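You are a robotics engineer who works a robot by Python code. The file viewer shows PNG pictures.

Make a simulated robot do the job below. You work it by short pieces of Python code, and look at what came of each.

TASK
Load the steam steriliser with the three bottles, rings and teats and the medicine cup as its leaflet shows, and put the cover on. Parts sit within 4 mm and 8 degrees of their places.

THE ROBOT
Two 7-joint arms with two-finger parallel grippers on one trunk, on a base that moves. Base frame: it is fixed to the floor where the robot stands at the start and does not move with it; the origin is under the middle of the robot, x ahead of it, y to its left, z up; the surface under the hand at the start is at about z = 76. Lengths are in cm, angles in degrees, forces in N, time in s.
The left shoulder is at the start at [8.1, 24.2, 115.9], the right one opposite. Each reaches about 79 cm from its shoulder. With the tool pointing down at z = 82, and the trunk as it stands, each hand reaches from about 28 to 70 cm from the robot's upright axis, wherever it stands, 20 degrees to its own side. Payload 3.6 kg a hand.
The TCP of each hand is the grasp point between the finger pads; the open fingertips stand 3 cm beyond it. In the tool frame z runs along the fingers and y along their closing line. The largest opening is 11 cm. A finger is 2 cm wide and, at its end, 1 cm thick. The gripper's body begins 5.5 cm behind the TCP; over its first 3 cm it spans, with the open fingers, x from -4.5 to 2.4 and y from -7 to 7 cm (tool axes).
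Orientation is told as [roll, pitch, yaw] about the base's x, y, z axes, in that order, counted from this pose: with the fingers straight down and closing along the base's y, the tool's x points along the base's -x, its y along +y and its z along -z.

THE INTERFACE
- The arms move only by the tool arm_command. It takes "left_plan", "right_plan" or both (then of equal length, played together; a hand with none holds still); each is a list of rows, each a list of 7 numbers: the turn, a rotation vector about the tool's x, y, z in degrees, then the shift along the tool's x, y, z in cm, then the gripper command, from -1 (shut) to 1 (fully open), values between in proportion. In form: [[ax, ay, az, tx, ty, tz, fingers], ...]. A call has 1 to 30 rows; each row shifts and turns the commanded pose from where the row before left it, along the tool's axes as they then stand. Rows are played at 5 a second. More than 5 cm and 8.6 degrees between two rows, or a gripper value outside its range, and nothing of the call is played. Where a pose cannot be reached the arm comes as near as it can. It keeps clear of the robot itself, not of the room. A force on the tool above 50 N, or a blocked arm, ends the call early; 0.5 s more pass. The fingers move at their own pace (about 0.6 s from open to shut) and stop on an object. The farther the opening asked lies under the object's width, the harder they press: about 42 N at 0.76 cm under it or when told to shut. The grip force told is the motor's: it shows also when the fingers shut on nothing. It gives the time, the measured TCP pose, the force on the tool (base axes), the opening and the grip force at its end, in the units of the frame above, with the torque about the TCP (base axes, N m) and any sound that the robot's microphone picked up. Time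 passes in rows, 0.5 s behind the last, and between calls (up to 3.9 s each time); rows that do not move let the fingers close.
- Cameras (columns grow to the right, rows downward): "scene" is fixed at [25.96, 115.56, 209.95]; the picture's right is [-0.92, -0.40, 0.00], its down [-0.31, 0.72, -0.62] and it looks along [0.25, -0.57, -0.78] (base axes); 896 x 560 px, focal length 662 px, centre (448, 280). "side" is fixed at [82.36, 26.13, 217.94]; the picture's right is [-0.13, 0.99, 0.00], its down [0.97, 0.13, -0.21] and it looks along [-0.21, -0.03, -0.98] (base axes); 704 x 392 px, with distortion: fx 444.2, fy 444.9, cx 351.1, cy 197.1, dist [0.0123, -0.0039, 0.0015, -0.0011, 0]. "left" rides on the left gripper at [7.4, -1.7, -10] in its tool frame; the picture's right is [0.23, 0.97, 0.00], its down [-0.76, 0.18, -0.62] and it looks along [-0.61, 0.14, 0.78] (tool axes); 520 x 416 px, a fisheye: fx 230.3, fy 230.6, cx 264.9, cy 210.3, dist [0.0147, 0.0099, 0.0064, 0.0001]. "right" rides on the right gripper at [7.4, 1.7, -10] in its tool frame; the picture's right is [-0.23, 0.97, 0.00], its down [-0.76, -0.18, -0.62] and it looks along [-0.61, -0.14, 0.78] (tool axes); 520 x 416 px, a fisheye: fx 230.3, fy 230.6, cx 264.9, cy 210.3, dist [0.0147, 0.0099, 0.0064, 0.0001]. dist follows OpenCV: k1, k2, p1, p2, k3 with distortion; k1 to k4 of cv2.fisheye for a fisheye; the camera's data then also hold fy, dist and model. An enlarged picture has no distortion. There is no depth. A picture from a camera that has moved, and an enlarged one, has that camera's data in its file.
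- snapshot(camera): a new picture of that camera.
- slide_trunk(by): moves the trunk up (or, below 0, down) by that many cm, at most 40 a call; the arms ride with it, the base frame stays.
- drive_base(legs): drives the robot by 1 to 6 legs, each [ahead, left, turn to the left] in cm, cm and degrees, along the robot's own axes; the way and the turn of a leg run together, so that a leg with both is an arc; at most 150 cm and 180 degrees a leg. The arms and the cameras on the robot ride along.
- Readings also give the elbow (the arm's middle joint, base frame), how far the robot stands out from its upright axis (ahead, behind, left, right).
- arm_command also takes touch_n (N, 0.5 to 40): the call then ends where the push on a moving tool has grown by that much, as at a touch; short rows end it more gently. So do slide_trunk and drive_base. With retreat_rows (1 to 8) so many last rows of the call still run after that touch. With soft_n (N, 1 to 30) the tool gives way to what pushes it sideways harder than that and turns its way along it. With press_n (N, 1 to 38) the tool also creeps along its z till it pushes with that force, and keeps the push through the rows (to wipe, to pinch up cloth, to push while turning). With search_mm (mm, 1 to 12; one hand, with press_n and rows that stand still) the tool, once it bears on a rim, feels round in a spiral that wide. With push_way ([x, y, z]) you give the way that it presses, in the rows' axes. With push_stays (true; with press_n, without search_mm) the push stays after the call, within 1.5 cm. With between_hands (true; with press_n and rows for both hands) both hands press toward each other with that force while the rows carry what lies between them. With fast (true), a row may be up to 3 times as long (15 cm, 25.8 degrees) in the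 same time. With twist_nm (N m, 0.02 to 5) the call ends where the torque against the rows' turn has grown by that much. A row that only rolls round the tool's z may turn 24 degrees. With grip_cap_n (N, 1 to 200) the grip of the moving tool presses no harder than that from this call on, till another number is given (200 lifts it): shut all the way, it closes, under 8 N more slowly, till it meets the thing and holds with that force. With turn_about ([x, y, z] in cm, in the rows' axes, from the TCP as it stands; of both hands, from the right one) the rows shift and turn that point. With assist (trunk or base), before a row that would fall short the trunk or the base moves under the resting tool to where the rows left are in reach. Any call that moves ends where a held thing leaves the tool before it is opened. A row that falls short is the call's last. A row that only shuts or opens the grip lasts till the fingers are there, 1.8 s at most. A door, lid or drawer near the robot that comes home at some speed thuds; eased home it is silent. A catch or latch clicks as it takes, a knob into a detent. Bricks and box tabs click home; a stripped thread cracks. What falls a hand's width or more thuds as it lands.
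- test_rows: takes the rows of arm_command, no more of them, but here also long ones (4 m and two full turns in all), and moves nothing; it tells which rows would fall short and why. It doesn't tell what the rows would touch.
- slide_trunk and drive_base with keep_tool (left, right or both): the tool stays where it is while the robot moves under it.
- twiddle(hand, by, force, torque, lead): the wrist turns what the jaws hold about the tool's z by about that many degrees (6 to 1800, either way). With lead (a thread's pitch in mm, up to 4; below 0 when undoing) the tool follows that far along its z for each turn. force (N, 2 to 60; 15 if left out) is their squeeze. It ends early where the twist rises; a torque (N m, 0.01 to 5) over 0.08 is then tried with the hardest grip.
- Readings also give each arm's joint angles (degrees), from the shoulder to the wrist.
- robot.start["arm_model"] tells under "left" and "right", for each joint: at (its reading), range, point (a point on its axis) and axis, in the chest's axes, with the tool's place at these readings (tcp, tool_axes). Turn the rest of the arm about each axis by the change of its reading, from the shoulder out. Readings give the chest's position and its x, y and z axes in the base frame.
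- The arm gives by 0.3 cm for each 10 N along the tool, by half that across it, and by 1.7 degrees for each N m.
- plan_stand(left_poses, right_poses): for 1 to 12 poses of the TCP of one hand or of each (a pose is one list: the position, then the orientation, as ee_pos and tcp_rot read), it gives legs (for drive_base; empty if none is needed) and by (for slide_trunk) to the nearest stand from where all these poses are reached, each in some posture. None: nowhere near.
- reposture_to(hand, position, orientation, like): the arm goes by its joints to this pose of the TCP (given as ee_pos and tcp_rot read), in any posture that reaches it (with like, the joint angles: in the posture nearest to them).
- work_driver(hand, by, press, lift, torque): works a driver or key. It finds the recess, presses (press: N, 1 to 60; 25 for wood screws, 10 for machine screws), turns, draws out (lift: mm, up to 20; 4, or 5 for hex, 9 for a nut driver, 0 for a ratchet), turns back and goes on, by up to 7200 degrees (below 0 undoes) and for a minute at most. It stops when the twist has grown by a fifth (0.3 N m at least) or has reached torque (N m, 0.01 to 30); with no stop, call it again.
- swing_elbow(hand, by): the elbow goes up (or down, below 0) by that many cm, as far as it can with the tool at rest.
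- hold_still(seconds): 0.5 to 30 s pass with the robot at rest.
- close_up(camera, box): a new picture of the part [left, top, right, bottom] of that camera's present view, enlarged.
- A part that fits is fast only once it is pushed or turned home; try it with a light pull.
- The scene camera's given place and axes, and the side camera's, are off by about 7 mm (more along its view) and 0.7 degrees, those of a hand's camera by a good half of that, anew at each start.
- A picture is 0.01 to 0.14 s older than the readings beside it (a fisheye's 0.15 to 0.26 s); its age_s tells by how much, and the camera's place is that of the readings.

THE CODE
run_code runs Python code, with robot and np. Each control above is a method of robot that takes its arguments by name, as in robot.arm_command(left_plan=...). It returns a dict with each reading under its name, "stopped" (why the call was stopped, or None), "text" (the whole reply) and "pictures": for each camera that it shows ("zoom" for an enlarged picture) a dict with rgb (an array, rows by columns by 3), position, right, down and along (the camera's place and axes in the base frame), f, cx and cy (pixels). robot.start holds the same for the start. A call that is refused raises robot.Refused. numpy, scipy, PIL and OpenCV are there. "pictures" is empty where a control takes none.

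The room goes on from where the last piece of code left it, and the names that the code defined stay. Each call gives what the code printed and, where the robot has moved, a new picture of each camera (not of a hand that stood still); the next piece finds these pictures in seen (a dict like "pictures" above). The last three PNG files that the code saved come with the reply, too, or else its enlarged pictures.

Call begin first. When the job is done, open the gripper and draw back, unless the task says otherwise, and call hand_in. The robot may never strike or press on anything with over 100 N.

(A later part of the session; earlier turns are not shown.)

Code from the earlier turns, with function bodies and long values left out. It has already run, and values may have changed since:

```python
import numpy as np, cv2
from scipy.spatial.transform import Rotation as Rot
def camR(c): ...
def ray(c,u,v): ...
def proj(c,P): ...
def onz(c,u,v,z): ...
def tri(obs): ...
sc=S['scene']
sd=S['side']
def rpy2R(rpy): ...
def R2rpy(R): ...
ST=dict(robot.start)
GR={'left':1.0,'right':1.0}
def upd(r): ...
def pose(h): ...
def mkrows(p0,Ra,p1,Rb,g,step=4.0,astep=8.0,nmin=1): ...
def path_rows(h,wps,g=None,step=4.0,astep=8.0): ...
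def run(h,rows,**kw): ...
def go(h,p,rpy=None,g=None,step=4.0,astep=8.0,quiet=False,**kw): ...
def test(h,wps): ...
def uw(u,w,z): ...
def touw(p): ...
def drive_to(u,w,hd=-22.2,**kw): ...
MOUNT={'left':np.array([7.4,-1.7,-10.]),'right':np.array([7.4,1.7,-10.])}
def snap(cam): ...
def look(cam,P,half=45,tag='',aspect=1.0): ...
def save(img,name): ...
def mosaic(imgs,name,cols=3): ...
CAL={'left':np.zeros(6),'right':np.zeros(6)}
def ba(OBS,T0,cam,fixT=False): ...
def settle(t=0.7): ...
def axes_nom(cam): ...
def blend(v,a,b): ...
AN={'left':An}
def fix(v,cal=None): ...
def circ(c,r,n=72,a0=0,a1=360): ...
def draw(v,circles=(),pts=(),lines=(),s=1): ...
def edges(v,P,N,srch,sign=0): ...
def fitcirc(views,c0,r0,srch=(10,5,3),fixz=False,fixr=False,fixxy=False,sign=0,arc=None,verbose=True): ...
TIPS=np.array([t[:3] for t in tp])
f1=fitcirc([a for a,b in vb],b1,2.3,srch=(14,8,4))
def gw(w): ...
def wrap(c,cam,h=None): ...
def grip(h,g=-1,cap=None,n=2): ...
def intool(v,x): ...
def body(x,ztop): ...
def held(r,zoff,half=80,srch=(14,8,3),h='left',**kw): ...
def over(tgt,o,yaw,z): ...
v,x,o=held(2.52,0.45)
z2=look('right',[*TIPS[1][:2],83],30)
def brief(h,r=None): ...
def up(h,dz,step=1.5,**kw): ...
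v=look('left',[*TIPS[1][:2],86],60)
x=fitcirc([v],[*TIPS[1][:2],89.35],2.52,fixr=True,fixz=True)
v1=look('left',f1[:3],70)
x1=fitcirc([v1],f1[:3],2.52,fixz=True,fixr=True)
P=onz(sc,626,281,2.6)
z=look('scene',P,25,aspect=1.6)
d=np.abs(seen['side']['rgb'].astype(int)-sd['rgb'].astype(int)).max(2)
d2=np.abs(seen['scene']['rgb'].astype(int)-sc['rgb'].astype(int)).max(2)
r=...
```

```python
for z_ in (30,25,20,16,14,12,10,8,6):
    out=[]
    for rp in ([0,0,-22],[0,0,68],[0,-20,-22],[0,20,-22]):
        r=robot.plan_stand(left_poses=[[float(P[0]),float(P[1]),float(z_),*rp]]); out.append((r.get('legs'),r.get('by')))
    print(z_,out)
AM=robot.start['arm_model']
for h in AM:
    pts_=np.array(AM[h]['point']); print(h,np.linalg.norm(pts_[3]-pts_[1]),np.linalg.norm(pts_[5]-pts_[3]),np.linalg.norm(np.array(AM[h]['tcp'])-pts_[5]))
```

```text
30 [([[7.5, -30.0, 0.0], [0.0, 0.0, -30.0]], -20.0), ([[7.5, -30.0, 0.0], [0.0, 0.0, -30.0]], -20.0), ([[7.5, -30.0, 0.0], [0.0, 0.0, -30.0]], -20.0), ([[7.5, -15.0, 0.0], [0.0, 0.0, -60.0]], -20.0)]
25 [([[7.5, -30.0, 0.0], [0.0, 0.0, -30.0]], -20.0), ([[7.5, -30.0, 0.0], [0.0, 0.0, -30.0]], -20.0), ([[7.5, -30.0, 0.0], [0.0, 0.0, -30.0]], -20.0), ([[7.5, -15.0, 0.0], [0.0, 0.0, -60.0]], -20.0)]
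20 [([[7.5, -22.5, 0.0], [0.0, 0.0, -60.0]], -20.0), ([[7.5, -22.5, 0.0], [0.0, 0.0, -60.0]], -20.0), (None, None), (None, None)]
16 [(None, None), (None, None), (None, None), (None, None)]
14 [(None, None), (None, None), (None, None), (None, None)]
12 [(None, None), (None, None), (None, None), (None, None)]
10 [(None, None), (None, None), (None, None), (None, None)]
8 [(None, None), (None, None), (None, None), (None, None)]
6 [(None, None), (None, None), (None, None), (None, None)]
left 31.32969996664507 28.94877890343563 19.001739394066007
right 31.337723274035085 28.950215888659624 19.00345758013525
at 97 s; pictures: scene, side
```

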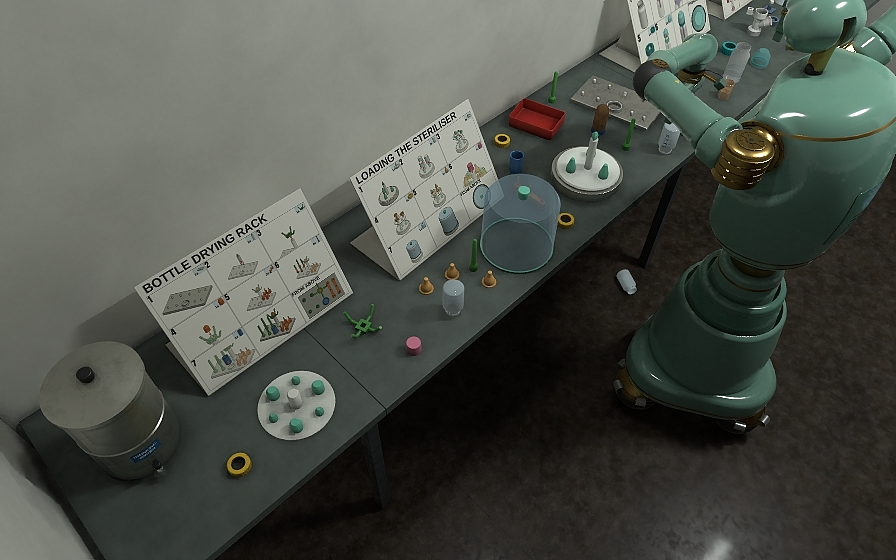

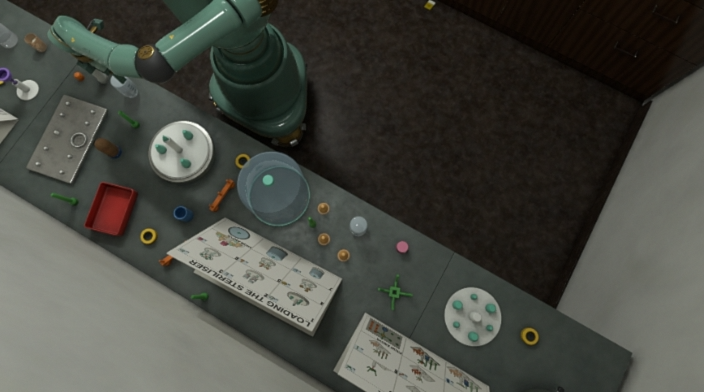

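```python
SN=[]
_snap=snap
def snap(cam):
    c=_snap(cam); SN.append(wrap(c,cam)); return c
def settle(t=0.7):
    r=upd(robot.hold_still(seconds=t))
    for l in r['text'].split('\n'):
        if 'heard' in l: print('   >',l)
    return r
BP1=(f1[:2]+x1[:2])/2
r=go('left',[*BP1,84.4],[0,0,-22],touch_n=5,step=1.5)
ims=[]
if not r['stopped']:
    grip('left',-1,cap=8,n=5)
    v,x,o=held(2.52,-0.8); ims.append(v['rgb'])
    settle(2); brief('left')
    r=up('left',0.8,0.2); v,x,o=held(2.52,-0.8); ims.append(v['rgb'])
    settle(2); brief('left'); v,x,o=held(2.52,-0.8); ims.append(v['rgb'])
    mosaic(ims,'m.png')
```

```text
left pos [ 26.79 -56.14  84.4 ] rot [ -0.1   0.  -22.2] F [-0.3 -0.6 -0.6] w 7.42 g 0.1 stop 
left pos [ 26.83 -56.15  84.42] rot [  0.    0.1 -21.8] F [-0.6  0.5 -0.5] w 5.18 g 10.0 stop 
in tool [ 0.07 -0.05 -0.88] world [ 26.75 -56.17  85.3 ] w 5.18
left pos [ 26.83 -56.15  84.42] rot [  0.    0.1 -21.8] F [-0.4  0.3  0.4] w 5.18 g 9.4 stop 
left pos [ 26.76 -56.18  85.26] rot [  0.    0.1 -21.8] F [ 0.  -0.1 -0.8] w 5.18 g 10.1 stop 
in tool [ 0.17 -0.03 -0.8 ] world [ 26.62 -56.15  86.05] w 5.18
left pos [ 26.78 -56.18  85.25] rot [  0.    0.1 -21.8] F [-0.5  0.  -0.4] w 5.18 g 9.8 stop 
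in tool [ 0.18 -0.03 -0.8 ] world [ 26.61 -56.14  86.05] w 5.18
at 110 s; pictures: scene, left, side, m.png
```

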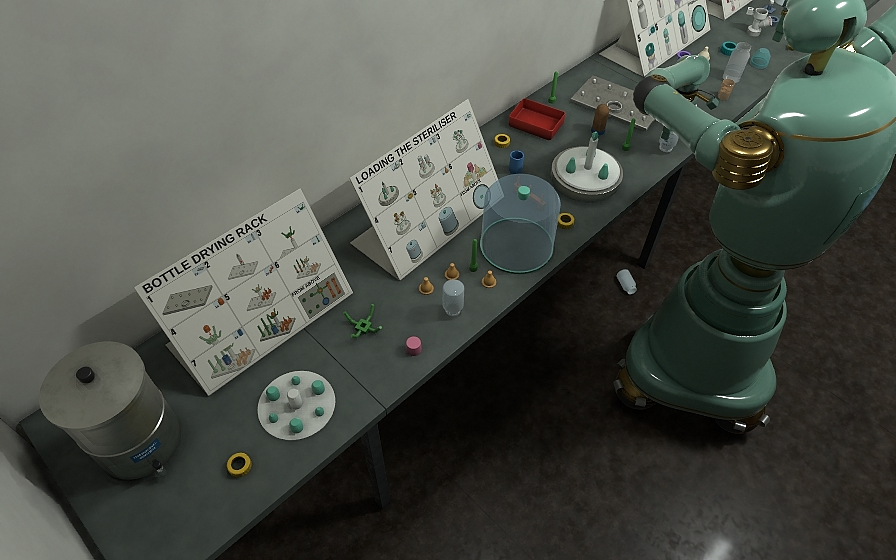

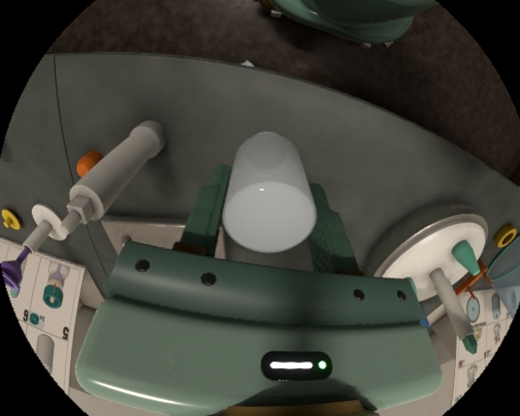

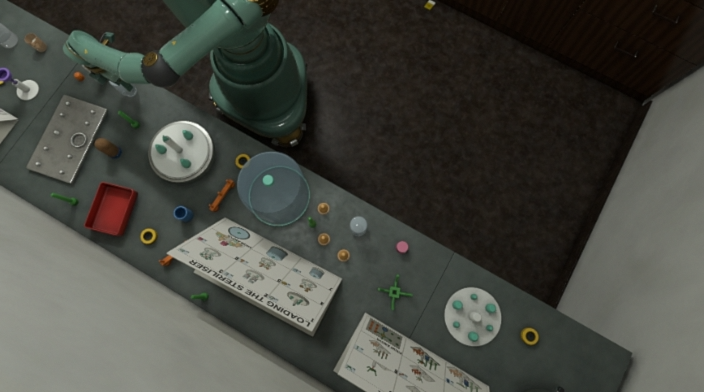

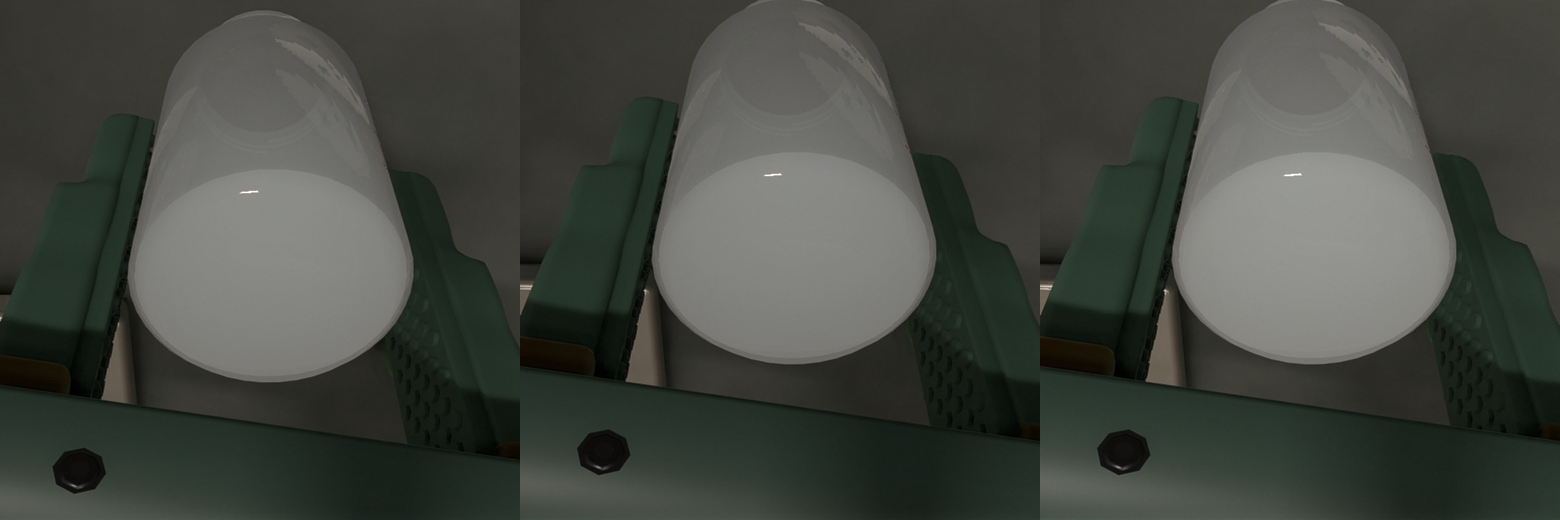

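```python
ims=[]
for dz in (3,5,5,5):
    up('left',dz,0.6)
    if abs(ST['left_width']-5.18)>0.06: break
v,x,o=held(2.52,-0.8); save(draw(v,body(x,0)),'m.png')
```

```text
left pos [ 26.77 -56.29  88.18] rot [  0.    0.1 -21.8] F [-0.6 -0.3  0.2] w 5.18 g 9.7 stop 
left pos [ 26.69 -56.16  93.29] rot [  0.    0.1 -21.8] F [0.3 0.3 0. ] w 5.18 g 10.4 stop 
left pos [ 26.77 -56.51  98.39] rot [  0.    0.1 -21.8] F [ 0.5 -0.6 -0.2] w 5.18 g 9.5 stop 
left pos [ 26.81 -56.26 103.4 ] rot [  0.    0.1 -21.8] F [ 0.5 -0.2 -0.8] w 5.18 g 10.0 stop 
in tool [ 0.09 -0.11 -0.73] world [ 26.68 -56.34 104.1 ] w 5.18
at 118 s; pictures: scene, left, side, m.png
```

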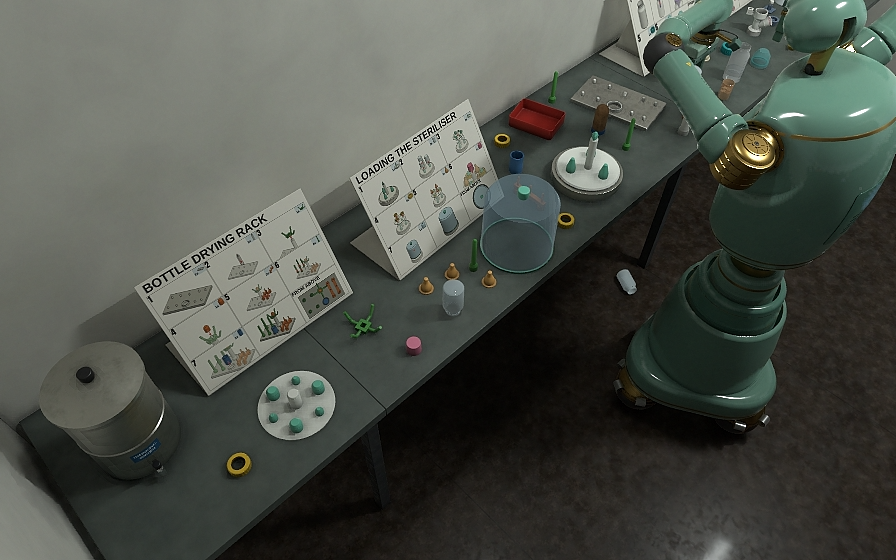

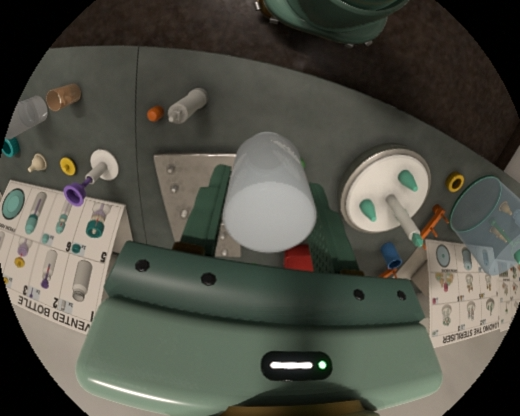

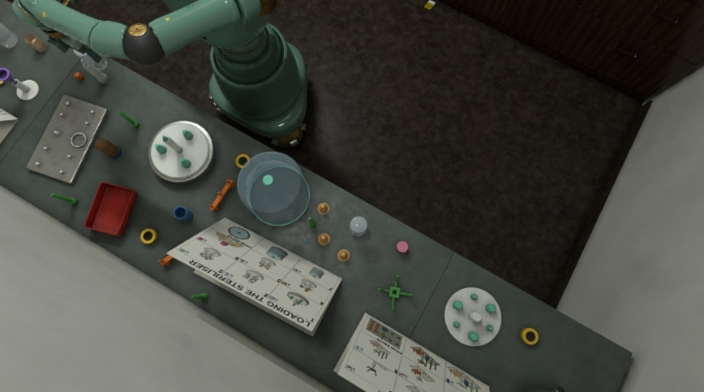

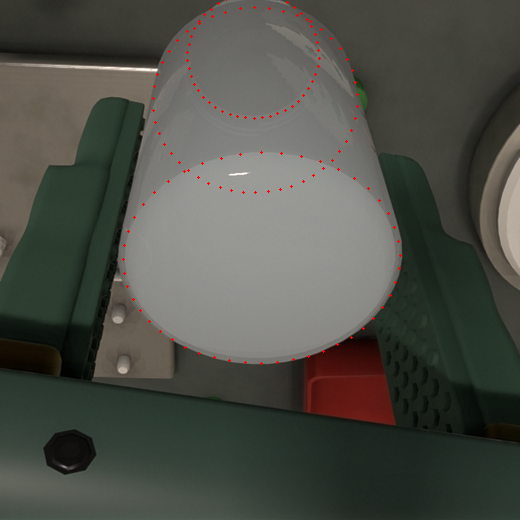

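```python
def fix(v,cal=None):
    cam=v['cam']
    if cam not in CAL: return v
    cal=CAL[cam] if cal is None else cal
    a,b=(1,1) if v.get('rel') else (0.5,0.7)
    c=dict(v); tR=v['tR']; dR=tR@Rot.from_rotvec(np.radians(cal[3:])).as_matrix()@tR.T
    c['position']=(1-a)*np.array(v['position'])+a*(v['tp']+tR@MOUNT[cam])+tR@cal[:3]
    A=AN[cam]@tR.T
    for i,k in enumerate(('right','down','along')): c[k]=dR@((1-b)*np.array(v[k])+b*A[i])
    return c
def held(r,zoff,half=80,srch=(14,8,3),h='left',**kw):
    settle(0.6); p,R=pose(h); v=look(h,p+R@np.array([0,0,zoff]),half); v['rel']=True
    x=fitcirc([v],p+R@np.array([0,0,zoff]),r,fixr=True,srch=srch,verbose=False,**kw); o=intool(v,x); print('in tool',o,'world',x[:3],'w',ST[h+'_width']); return v,x,o
def lower_bottle(k,yaw,o):
    go('left',over(TIPS[k],o,yaw,95.5+o[2]+0.8),[0,0,yaw],step=0.8)
    v,x,o=held(2.52,o[2]); print('off',x[:2]-TIPS[k][:2])
    zt=89.38+o[2]
    r=go('left',over(TIPS[k],o,yaw,zt+0.8),[0,0,yaw],step=0.5,touch_n=3)
    if not r['stopped']:
        r=go('left',over(TIPS[k],o,yaw,zt-0.4),[0,0,yaw],step=0.12,touch_n=2.0)
    v,x,o2=held(2.52,o[2]); print('off',x[:2]-TIPS[k][:2],'expected z',zt); brief('left'); return v,x
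v,x,o=held(2.52,-0.8)
go('left',over(TIPS[1],o,-82,103.4),[0,0,-82],step=1.0,astep=3)
v,x=lower_bottle(1,-82,o)
z2=look('right',[*TIPS[1][:2],85],35)
mosaic([draw(v,body(x,0)),z2['rgb']],'m.png',2)
```

```text
in tool [ 0.1   0.03 -0.79] world [ 26.71 -56.21 104.16] w 5.18
left pos [ 46.11 -39.72 103.22] rot [ -0.1  -0.2 -82. ] F [-0.6 -0.3  0.4] w 5.18 g 9.8 stop 
left pos [ 46.42 -39.77  95.72] rot [ -0.2   0.  -82.5] F [ 0.  -0.3 -0.2] w 5.18 g 9.4 stop 
in tool [ 0.11 -0.01 -0.82] world [ 46.39 -39.65  96.58] w 5.18
off [ 0.1  -0.08]
left pos [ 46.41 -39.66  89.24] rot [  0.1   0.3 -82.1] F [0.  0.1 0.2] w 5.18 g 9.3 stop 
left pos [ 46.28 -39.49  88.65] rot [  0.1   0.3 -82. ] F [-1.2  0.5  0. ] w 5.18 g 9.7 stop stopped in row 10 (left hand): the force on the tool changed by as much as was asked; the 
in tool [ 0.09  0.   -0.79] world [ 46.28 -39.43  89.45] w 5.18
off [-0.01  0.15] expected z 88.55600838204552
left pos [ 46.29 -39.51  88.66] rot [  0.1   0.3 -82. ] F [ 0.7 -0.8 -0.9] w 5.18 g 10.3 stop
at 134 s; pictures: scene, left, side, m.png
```

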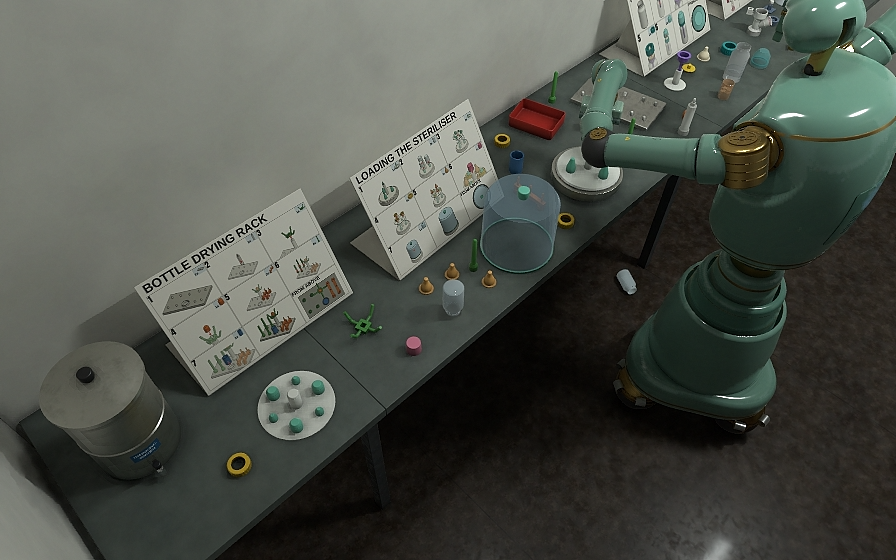

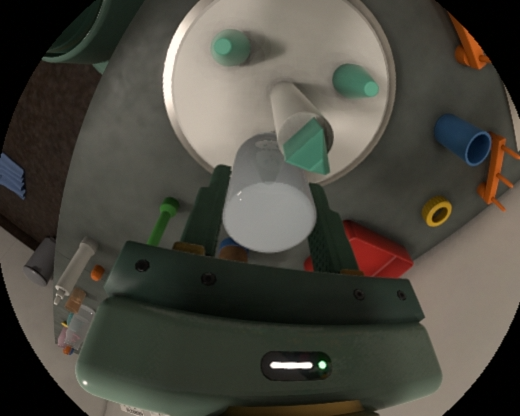

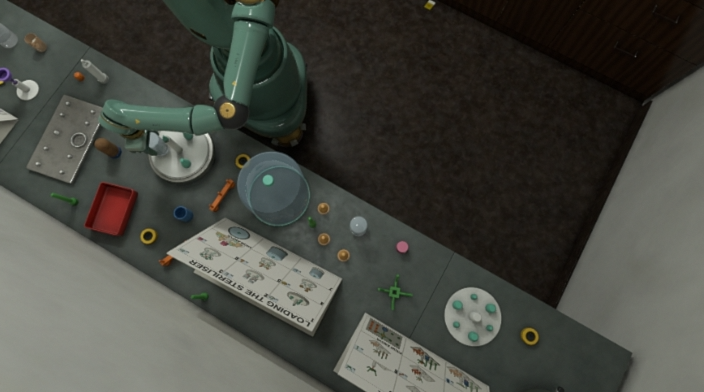

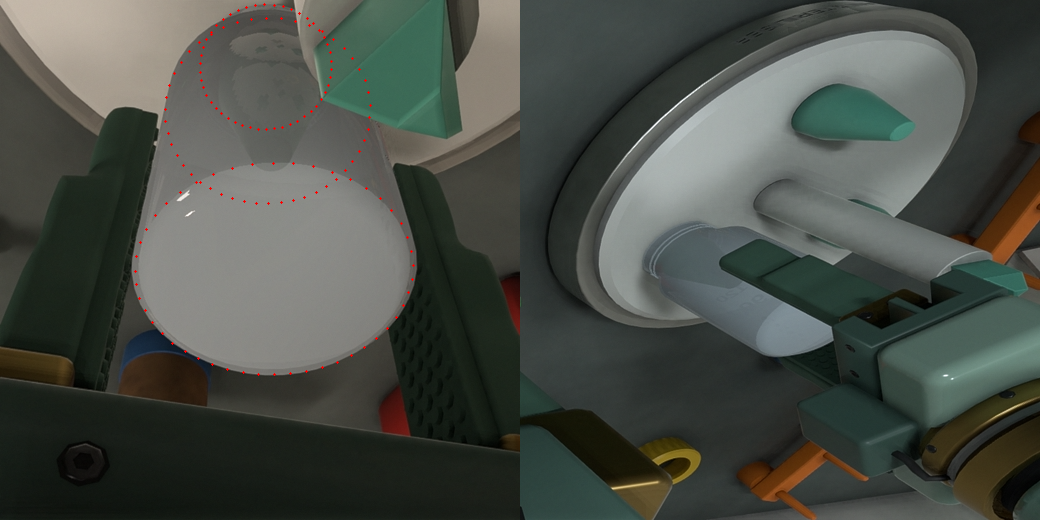

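```python
ims=[]
def chk(k,half=80):
    settle(0.6); v=look('left',[*TIPS[k][:2],89.3],half); x=fitcirc([v],[*TIPS[k][:2],89.35],2.52,fixr=True,srch=(14,8,3),verbose=False); print('bottle',x[:2]-TIPS[k][:2],x[2]); ims.append(draw(v,body(x,0))); return x
for w_ in (5.7,6.5,8.5):
    grip('left',gw(w_),n=2); x=chk(1)
for dz in (1,1.5):
    up('left',dz,0.3); x=chk(1)
    if abs(x[2]-89.35)>0.4: break
mosaic(ims,'m.png')
```

```text
left pos [ 46.28 -39.45  88.61] rot [  0.1   0.3 -82. ] F [-0.1  0.5  0. ] w 5.67 g 0.1 stop 
bottle [-0.08  0.12] 89.42823129202245
left pos [ 46.11 -39.62  88.57] rot [  0.2  -0.2 -81.9] F [ 0.2 -0.1  0. ] w 6.48 g 0.0 stop 
bottle [-0.08  0.07] 89.38631917543579
left pos [ 46.15 -39.64  88.52] rot [  0.2  -0.2 -81.9] F [-0.3  0.3 -0.3] w 8.47 g 0.1 stop 
bottle [-0.09  0.08] 89.39441473753962
left pos [ 46.19 -39.68  89.58] rot [  0.2  -0.2 -81.9] F [ 0.8 -0.5 -0.2] w 8.47 g 0.0 stop 
bottle [-0.11  0.05] 89.30284335224145
left pos [ 46.28 -39.45  91.15] rot [  0.2  -0.2 -81.9] F [-0.2 -0.2  0. ] w 8.47 g 0.0 stop 
bottle [-0.05  0.1 ] 89.36016034415593
at 142 s; pictures: scene, left, side, m.png
```

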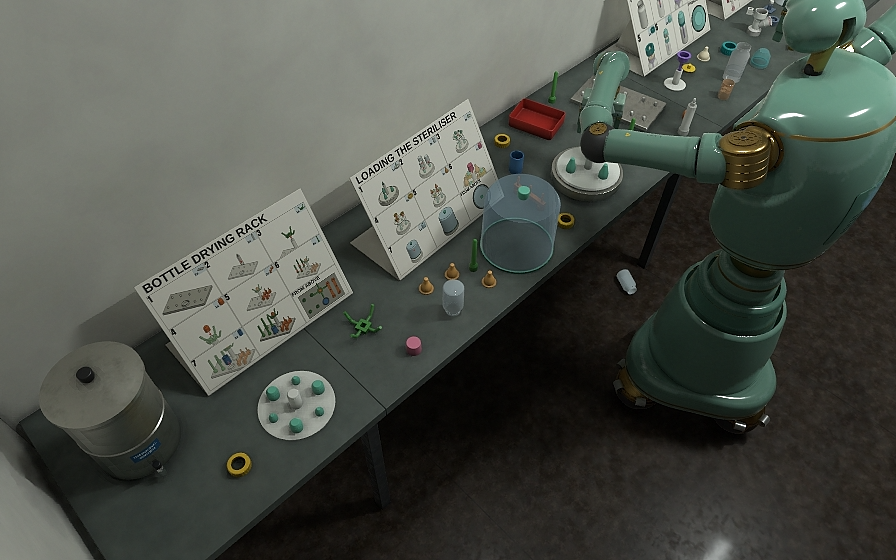

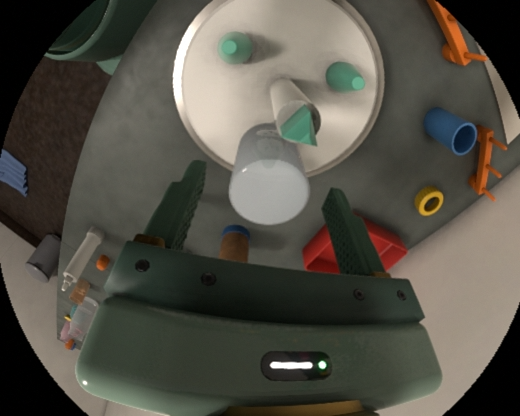

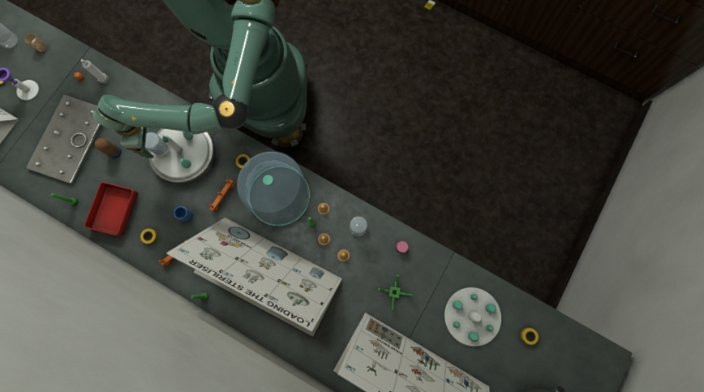

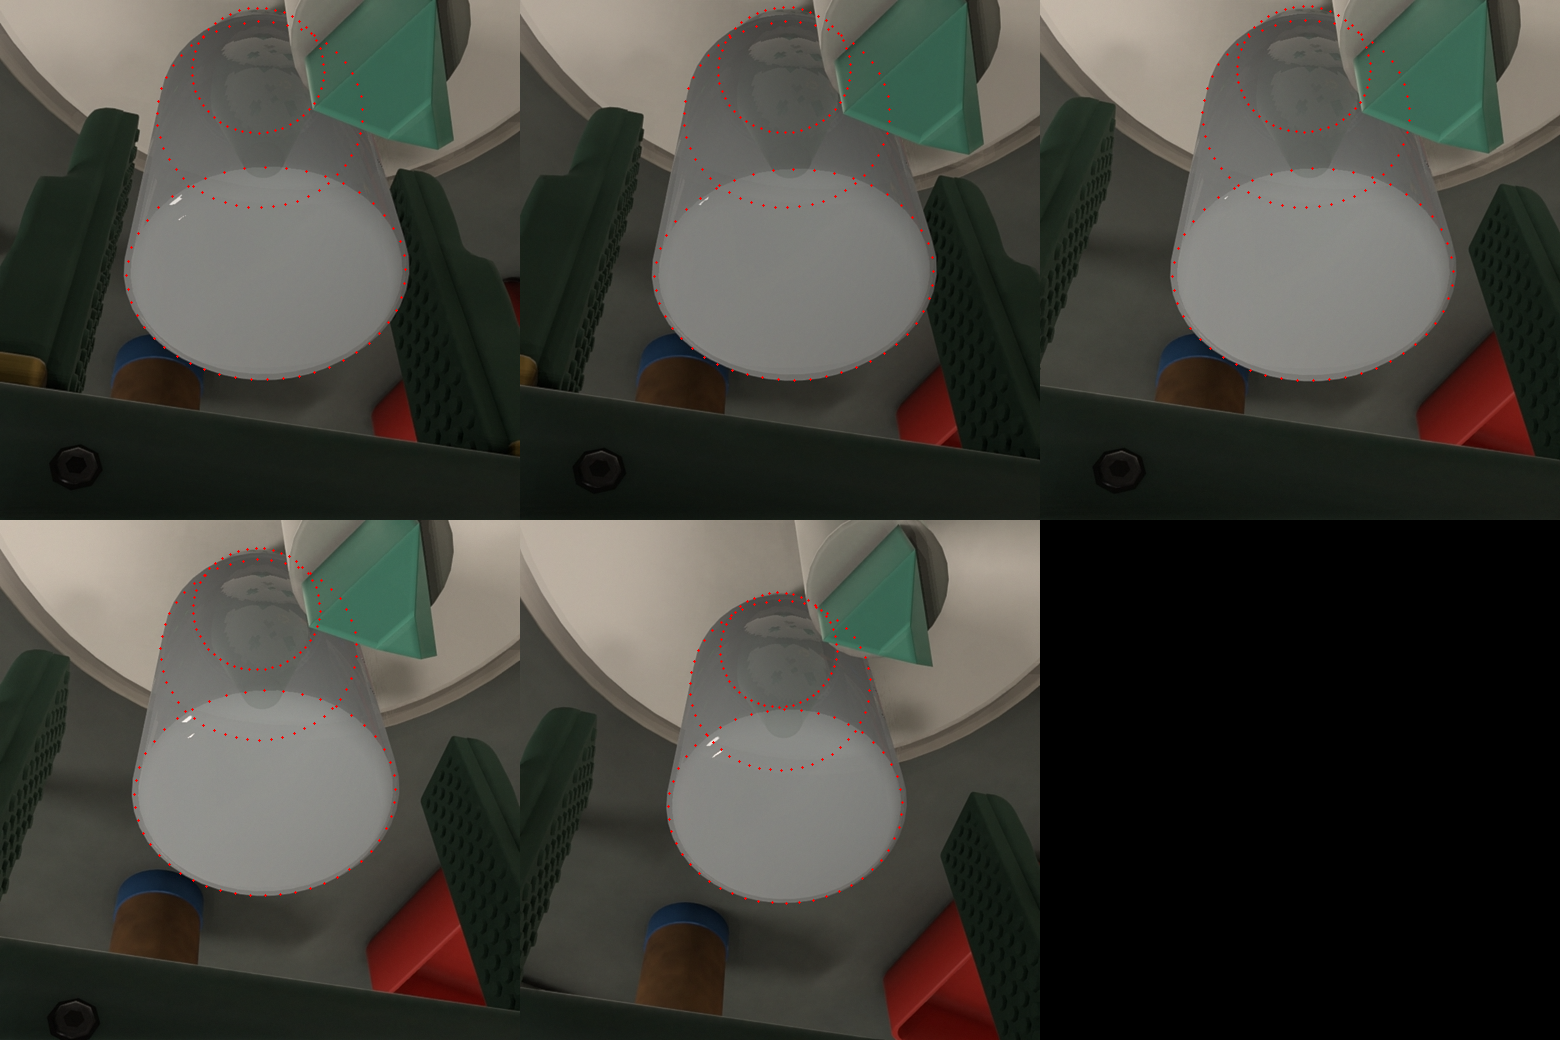

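```python
ims=[]
up('left',3,0.5); x=chk(1,65)
if abs(x[2]-89.35)<0.4:
    up('left',14,2)
    go('left',uw(48,-14,110),[0,0,-22],step=3)
    drive_to(5,28); settle()
    B3=np.array([62.4,25.9,85.2]); TE=[np.array([57.7,14.3,78]),np.array([67.4,15.8,78]),np.array([71.5,22.65,78])]
    vb=[];vt=[]
    for p,y in [((48,46,100),(0,0,-22)),((48,46,100),(0,0,-112)),((48,46,100),(0,0,48))]:
        r=go('left',uw(*p),y,quiet=True)
        if r['stopped']: break
        settle(); vb.append(look('left',B3-[0,0,4],45)); vt.append([look('left',t,35) for t in TE])
    mosaic([a['rgb'] for a in vb]+[a[k]['rgb'] for k in (0,1) for a in vt],'m.png')
```

```text
left pos [ 46.18 -39.6   94.15] rot [  0.2  -0.2 -81.9] F [ 1.1 -0.3 -0.6] w 8.47 g 0.0 stop 
bottle [-0.18  0.01] 89.28571823961867
left pos [ 46.13 -39.51 108.08] rot [  0.2  -0.2 -82. ] F [ 0.   0.2 -1.1] w 8.47 g 0.1 stop 
left pos [ 39.39 -31.18 110.06] rot [  0.2   0.1 -21.6] F [-0.5 -0.5  0.9] w 8.47 g 0.0 stop 
base [ 5.62 27.89] -22.6 None
at 162 s; pictures: scene, right, left, side, m.png
```

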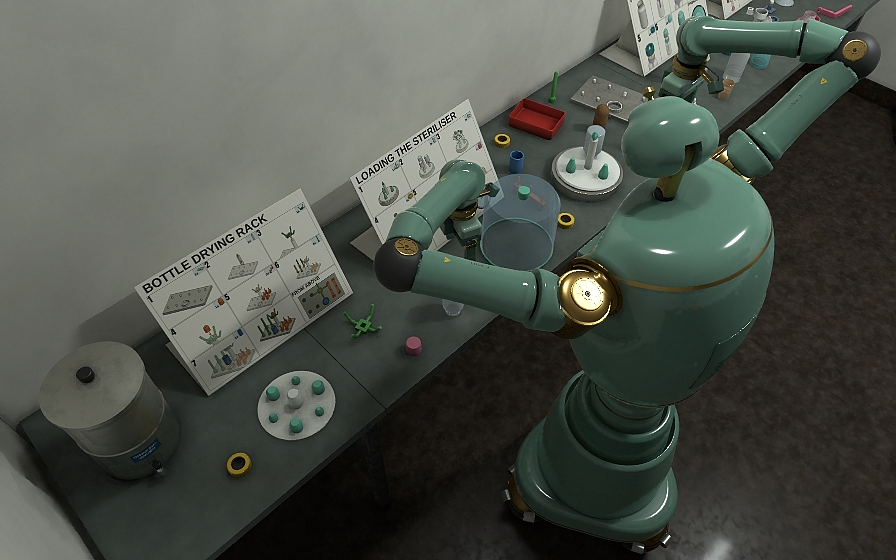

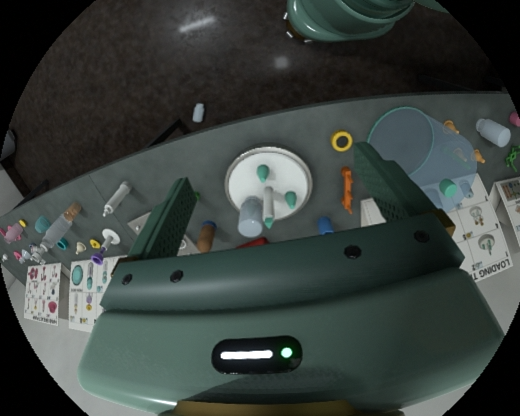

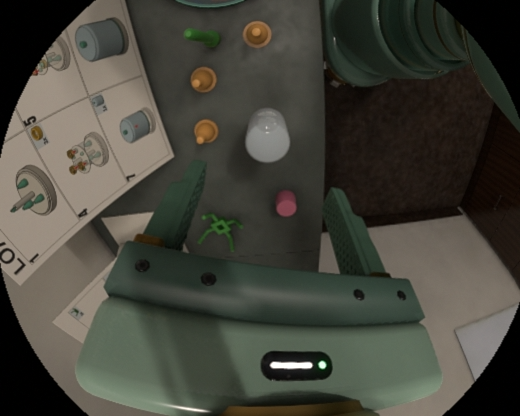

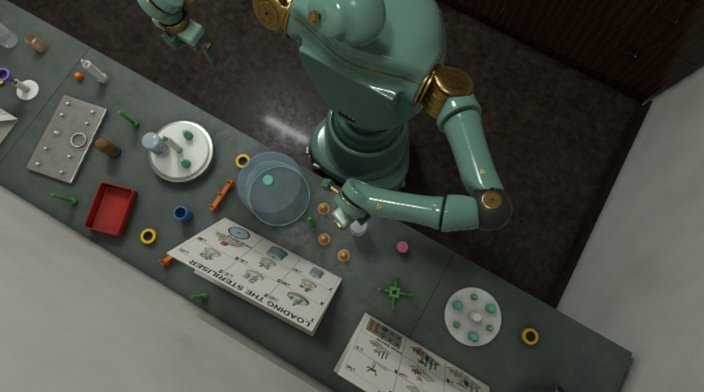

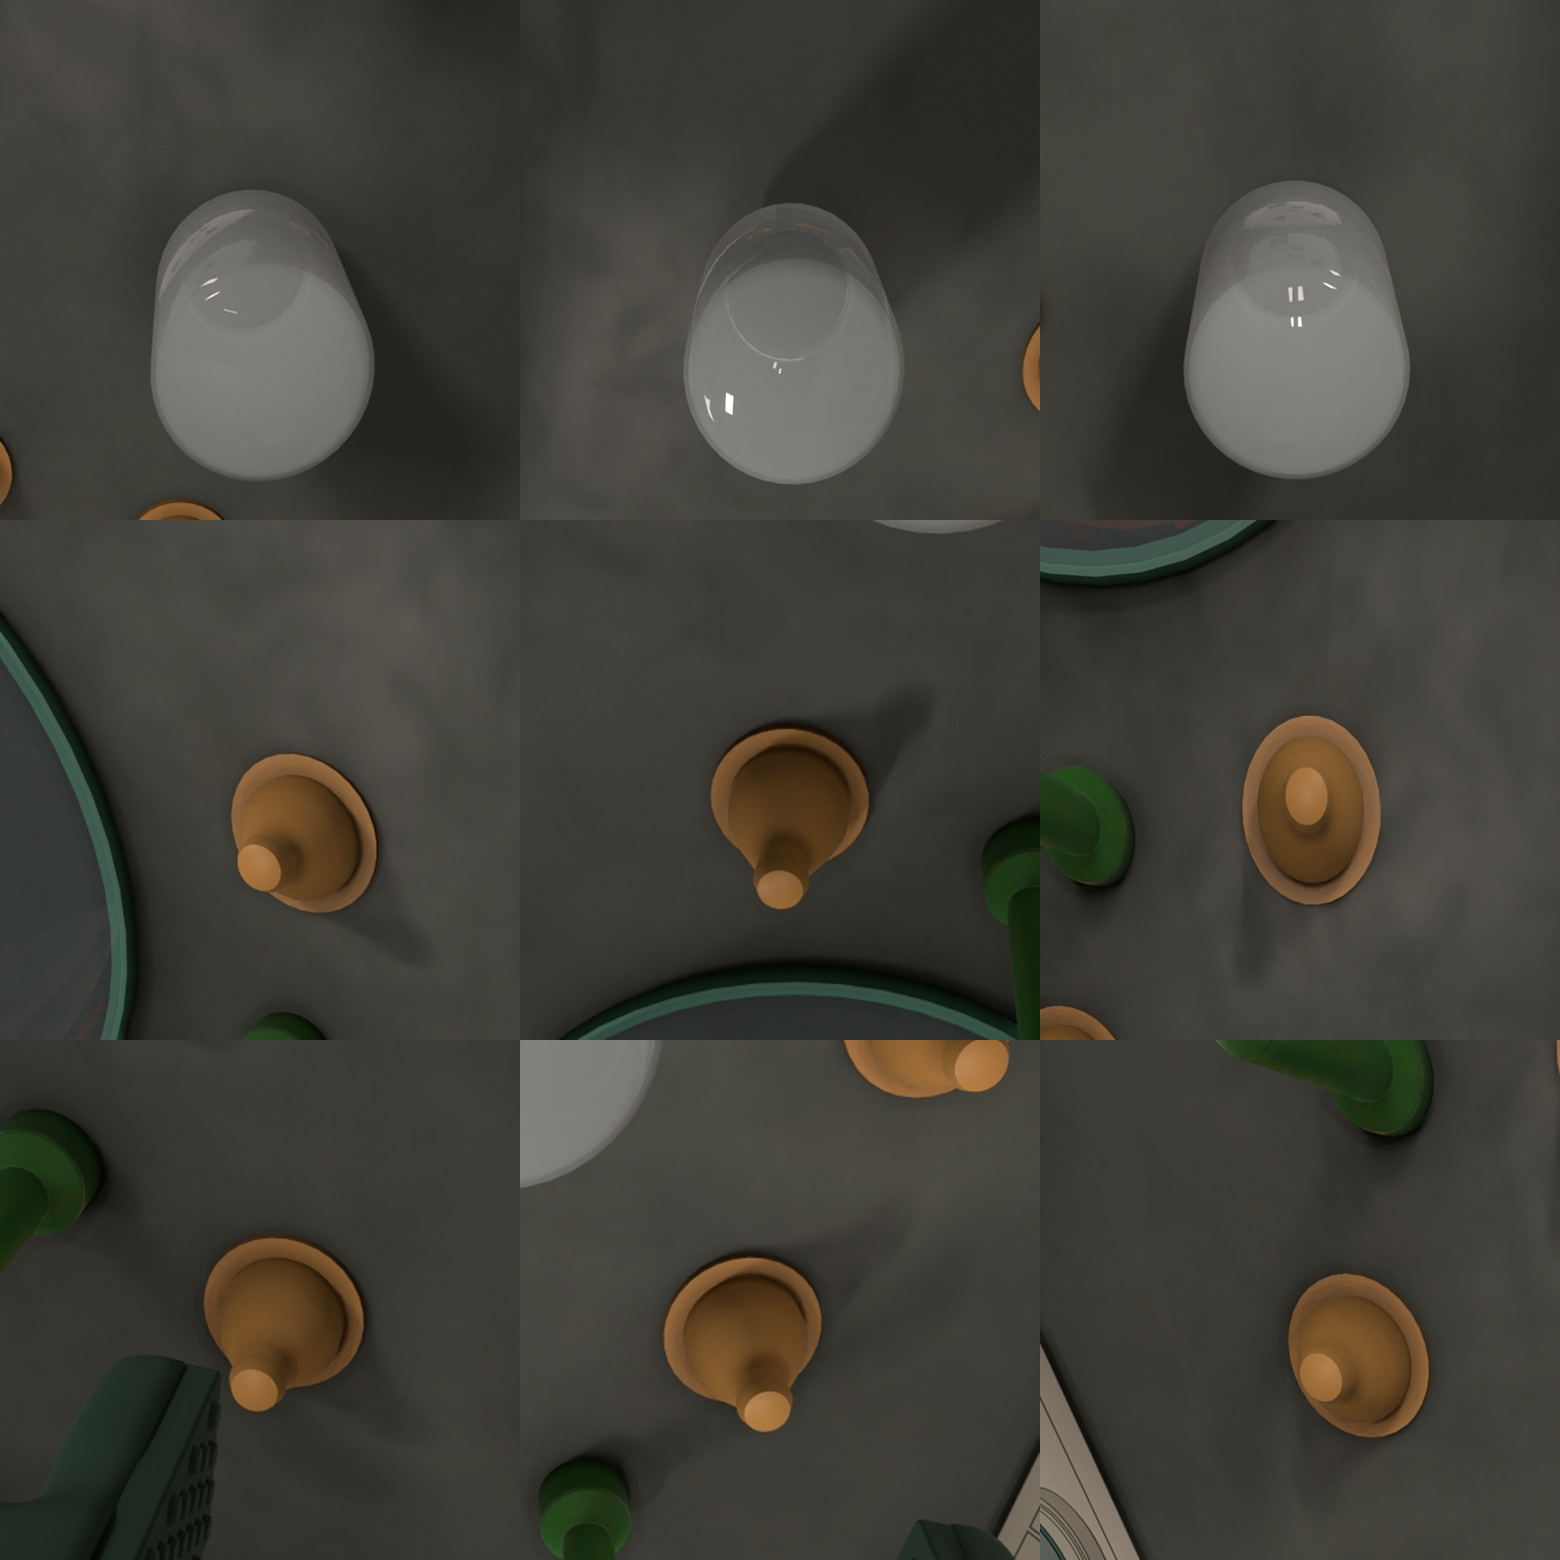

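```python
b3,e=tri([(fix(vb[0]),262,370),(fix(vb[1]),793-520,370),(fix(vb[2]),1296-1040,372)]); print(b3,e)
f3=fitcirc(vb,[*b3[:2],85.2],2.52,srch=(14,8,4))
t1,e=tri([(fix(vt[0][0]),259,867-520),(fix(vt[1][0]),780-520,889-520),(fix(vt[2][0]),1306-1040,796-520)]); print(t1,e)
t2,e=tri([(fix(vt[0][1]),254,1390-1040),(fix(vt[1][1]),767-520,1411-1040),(fix(vt[2][1]),1321-1040,1377-1040)]); print(t2,e)
t3,e=tri([(fix(SN[-1]),200,139),(sd,343.5,254.5)]); print(t3,e)
TF=[fitcirc([a[k] for a in vt],[*t[:2],76.1],1.95,srch=(12,6,3)) for k,t in enumerate((t1,t2))]
t3=onz(fix(SN[-1]),200,139,t1[2]); TF.append(fitcirc([a[2] for a in vt],[*t3[:2],76.1],1.95,srch=(12,6,3)))
TT=[fitcirc([a[k] for a in vt],[*TF[k][:2],t1[2]],0.5,srch=(6,4,3)) for k in range(3)]
mosaic([draw(a[k],[(TF[k][:3],TF[k][3]),(TT[k][:3],TT[k][3])]) for k in (2,) for a in vt],'m.png')
go('left',[*f3[:2],100],[0,0,-22],g=gw(7.4),step=3)
go('left',[*f3[:2],92],[0,0,-22],step=2); settle()
v1=look('left',f3[:3],70); x1=fitcirc([v1],f3[:3],2.52,fixz=True,fixr=True); print(x1[:2]-f3[:2])
```

```text
[62.5  25.81 84.78] [0.03, 0.05, 0.06]
circle [62.49 25.78 85.31  2.52] n 245 med 0.024
[57.52 13.91 80.14] [0.03, 0.04, 0.04]
[67.2  15.54 80.19] [0.03, 0.04, 0.03]
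[70.83 22.15 81.14] [0.08, 0.08]
circle [57.52 13.91 76.26  1.88] n 251 med 0.022
circle [67.21 15.54 76.28  1.88] n 255 med 0.024
circle [71.39 22.43 76.28  1.87] n 245 med 0.015
circle [57.53 13.91 80.17  0.5 ] n 268 med 0.024
circle [67.21 15.54 80.19  0.5 ] n 264 med 0.023
circle [71.38 22.43 80.22  0.5 ] n 264 med 0.012
left pos [ 62.55  25.87 100.12] rot [ -0.1  -0.1 -22.1] F [ 0.   0.5 -0.3] w 7.58 g 0.1 stop 
left pos [62.35 25.94 91.93] rot [ -0.1   0.  -22. ] F [ 0.6 -0.5 -0.2] w 7.41 g 0.0 stop 
circle [62.53 25.77 85.31  2.52] n 77 med 0.019
[ 0.05 -0.  ]
at 167 s; pictures: scene, left, side, m.png
```

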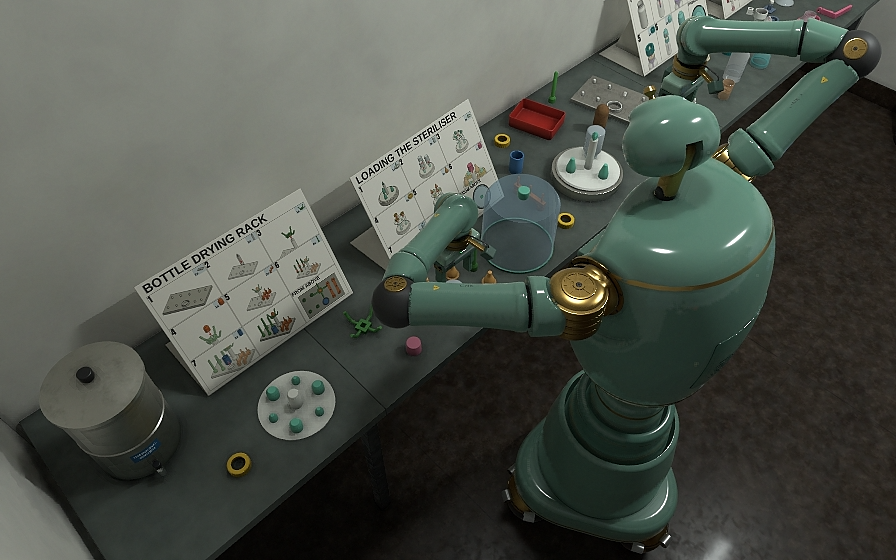

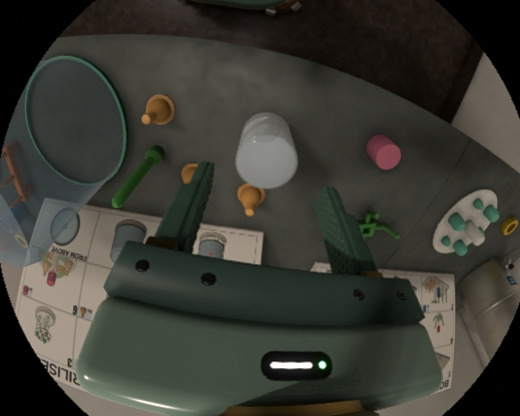

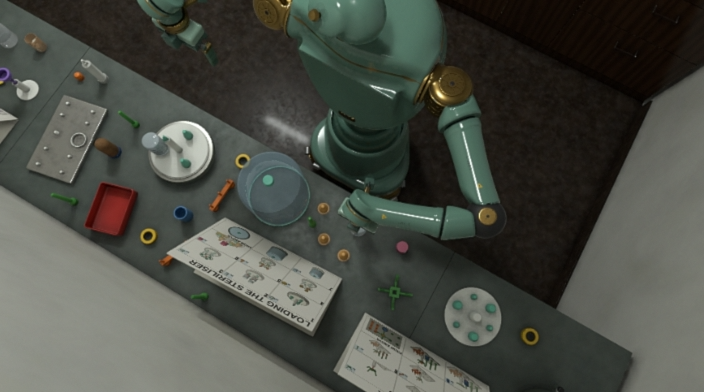

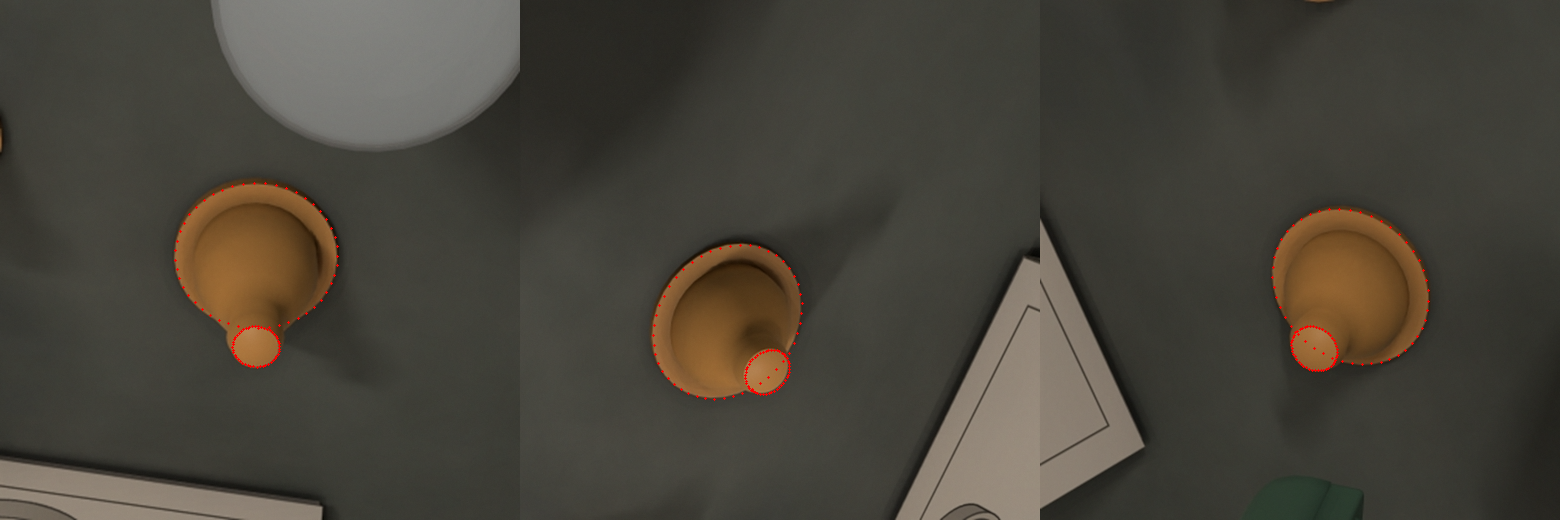

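```python
BP3=(f3[:2]+x1[:2])/2
r=go('left',[*BP3,84.4],[0,0,-22],touch_n=5,step=1.5)
if not r['stopped']:
    grip('left',-1,cap=8,n=5); w0=ST['left_width']
    v,x,o=held(2.52,-0.8)
    for dz in (0.8,3,6,8,8):
        up('left',dz,0.2 if dz<1 else 0.6)
        if abs(ST['left_width']-w0)>0.06: break
    v,x,o=held(2.52,-0.8); save(draw(v,body(x,0)),'m.png')
```

```text
left pos [62.64 25.53 84.37] rot [ -0.2  -0.1 -22.1] F [0.5 0.  0.1] w 7.41 g 0.0 stop 
left pos [62.69 25.53 84.36] rot [  0.    0.1 -22. ] F [-0.4  0.  -0.4] w 5.13 g 7.5 stop 
in tool [ 0.08 -0.02 -0.87] world [62.61 25.54 85.23] w 5.13
left pos [62.66 25.77 85.23] rot [  0.    0.1 -22. ] F [-0.9  0.3 -0.5] w 5.13 g 8.2 stop 
left pos [62.62 25.66 88.23] rot [  0.   0. -22.] F [-0.3  0.8  0.2] w 5.13 g 7.9 stop 
left pos [62.64 25.67 94.22] rot [  0.    0.1 -22. ] F [ 0.4 -0.8  0. ] w 5.13 g 8.2 stop 
left pos [ 62.54  25.7  102.12] rot [  0.    0.1 -22. ] F [-0.1  0.1 -0.4] w 5.13 g 8.3 stop 
left pos [ 62.41  25.65 110.13] rot [  0.    0.1 -22. ] F [ 0.3 -0.6 -0.4] w 5.09 g 8.1 stop 
in tool [ 0.08 -0.02 -0.87] world [ 62.34  25.64 110.97] w 5.09
at 185 s; pictures: scene, left, side, m.png
```

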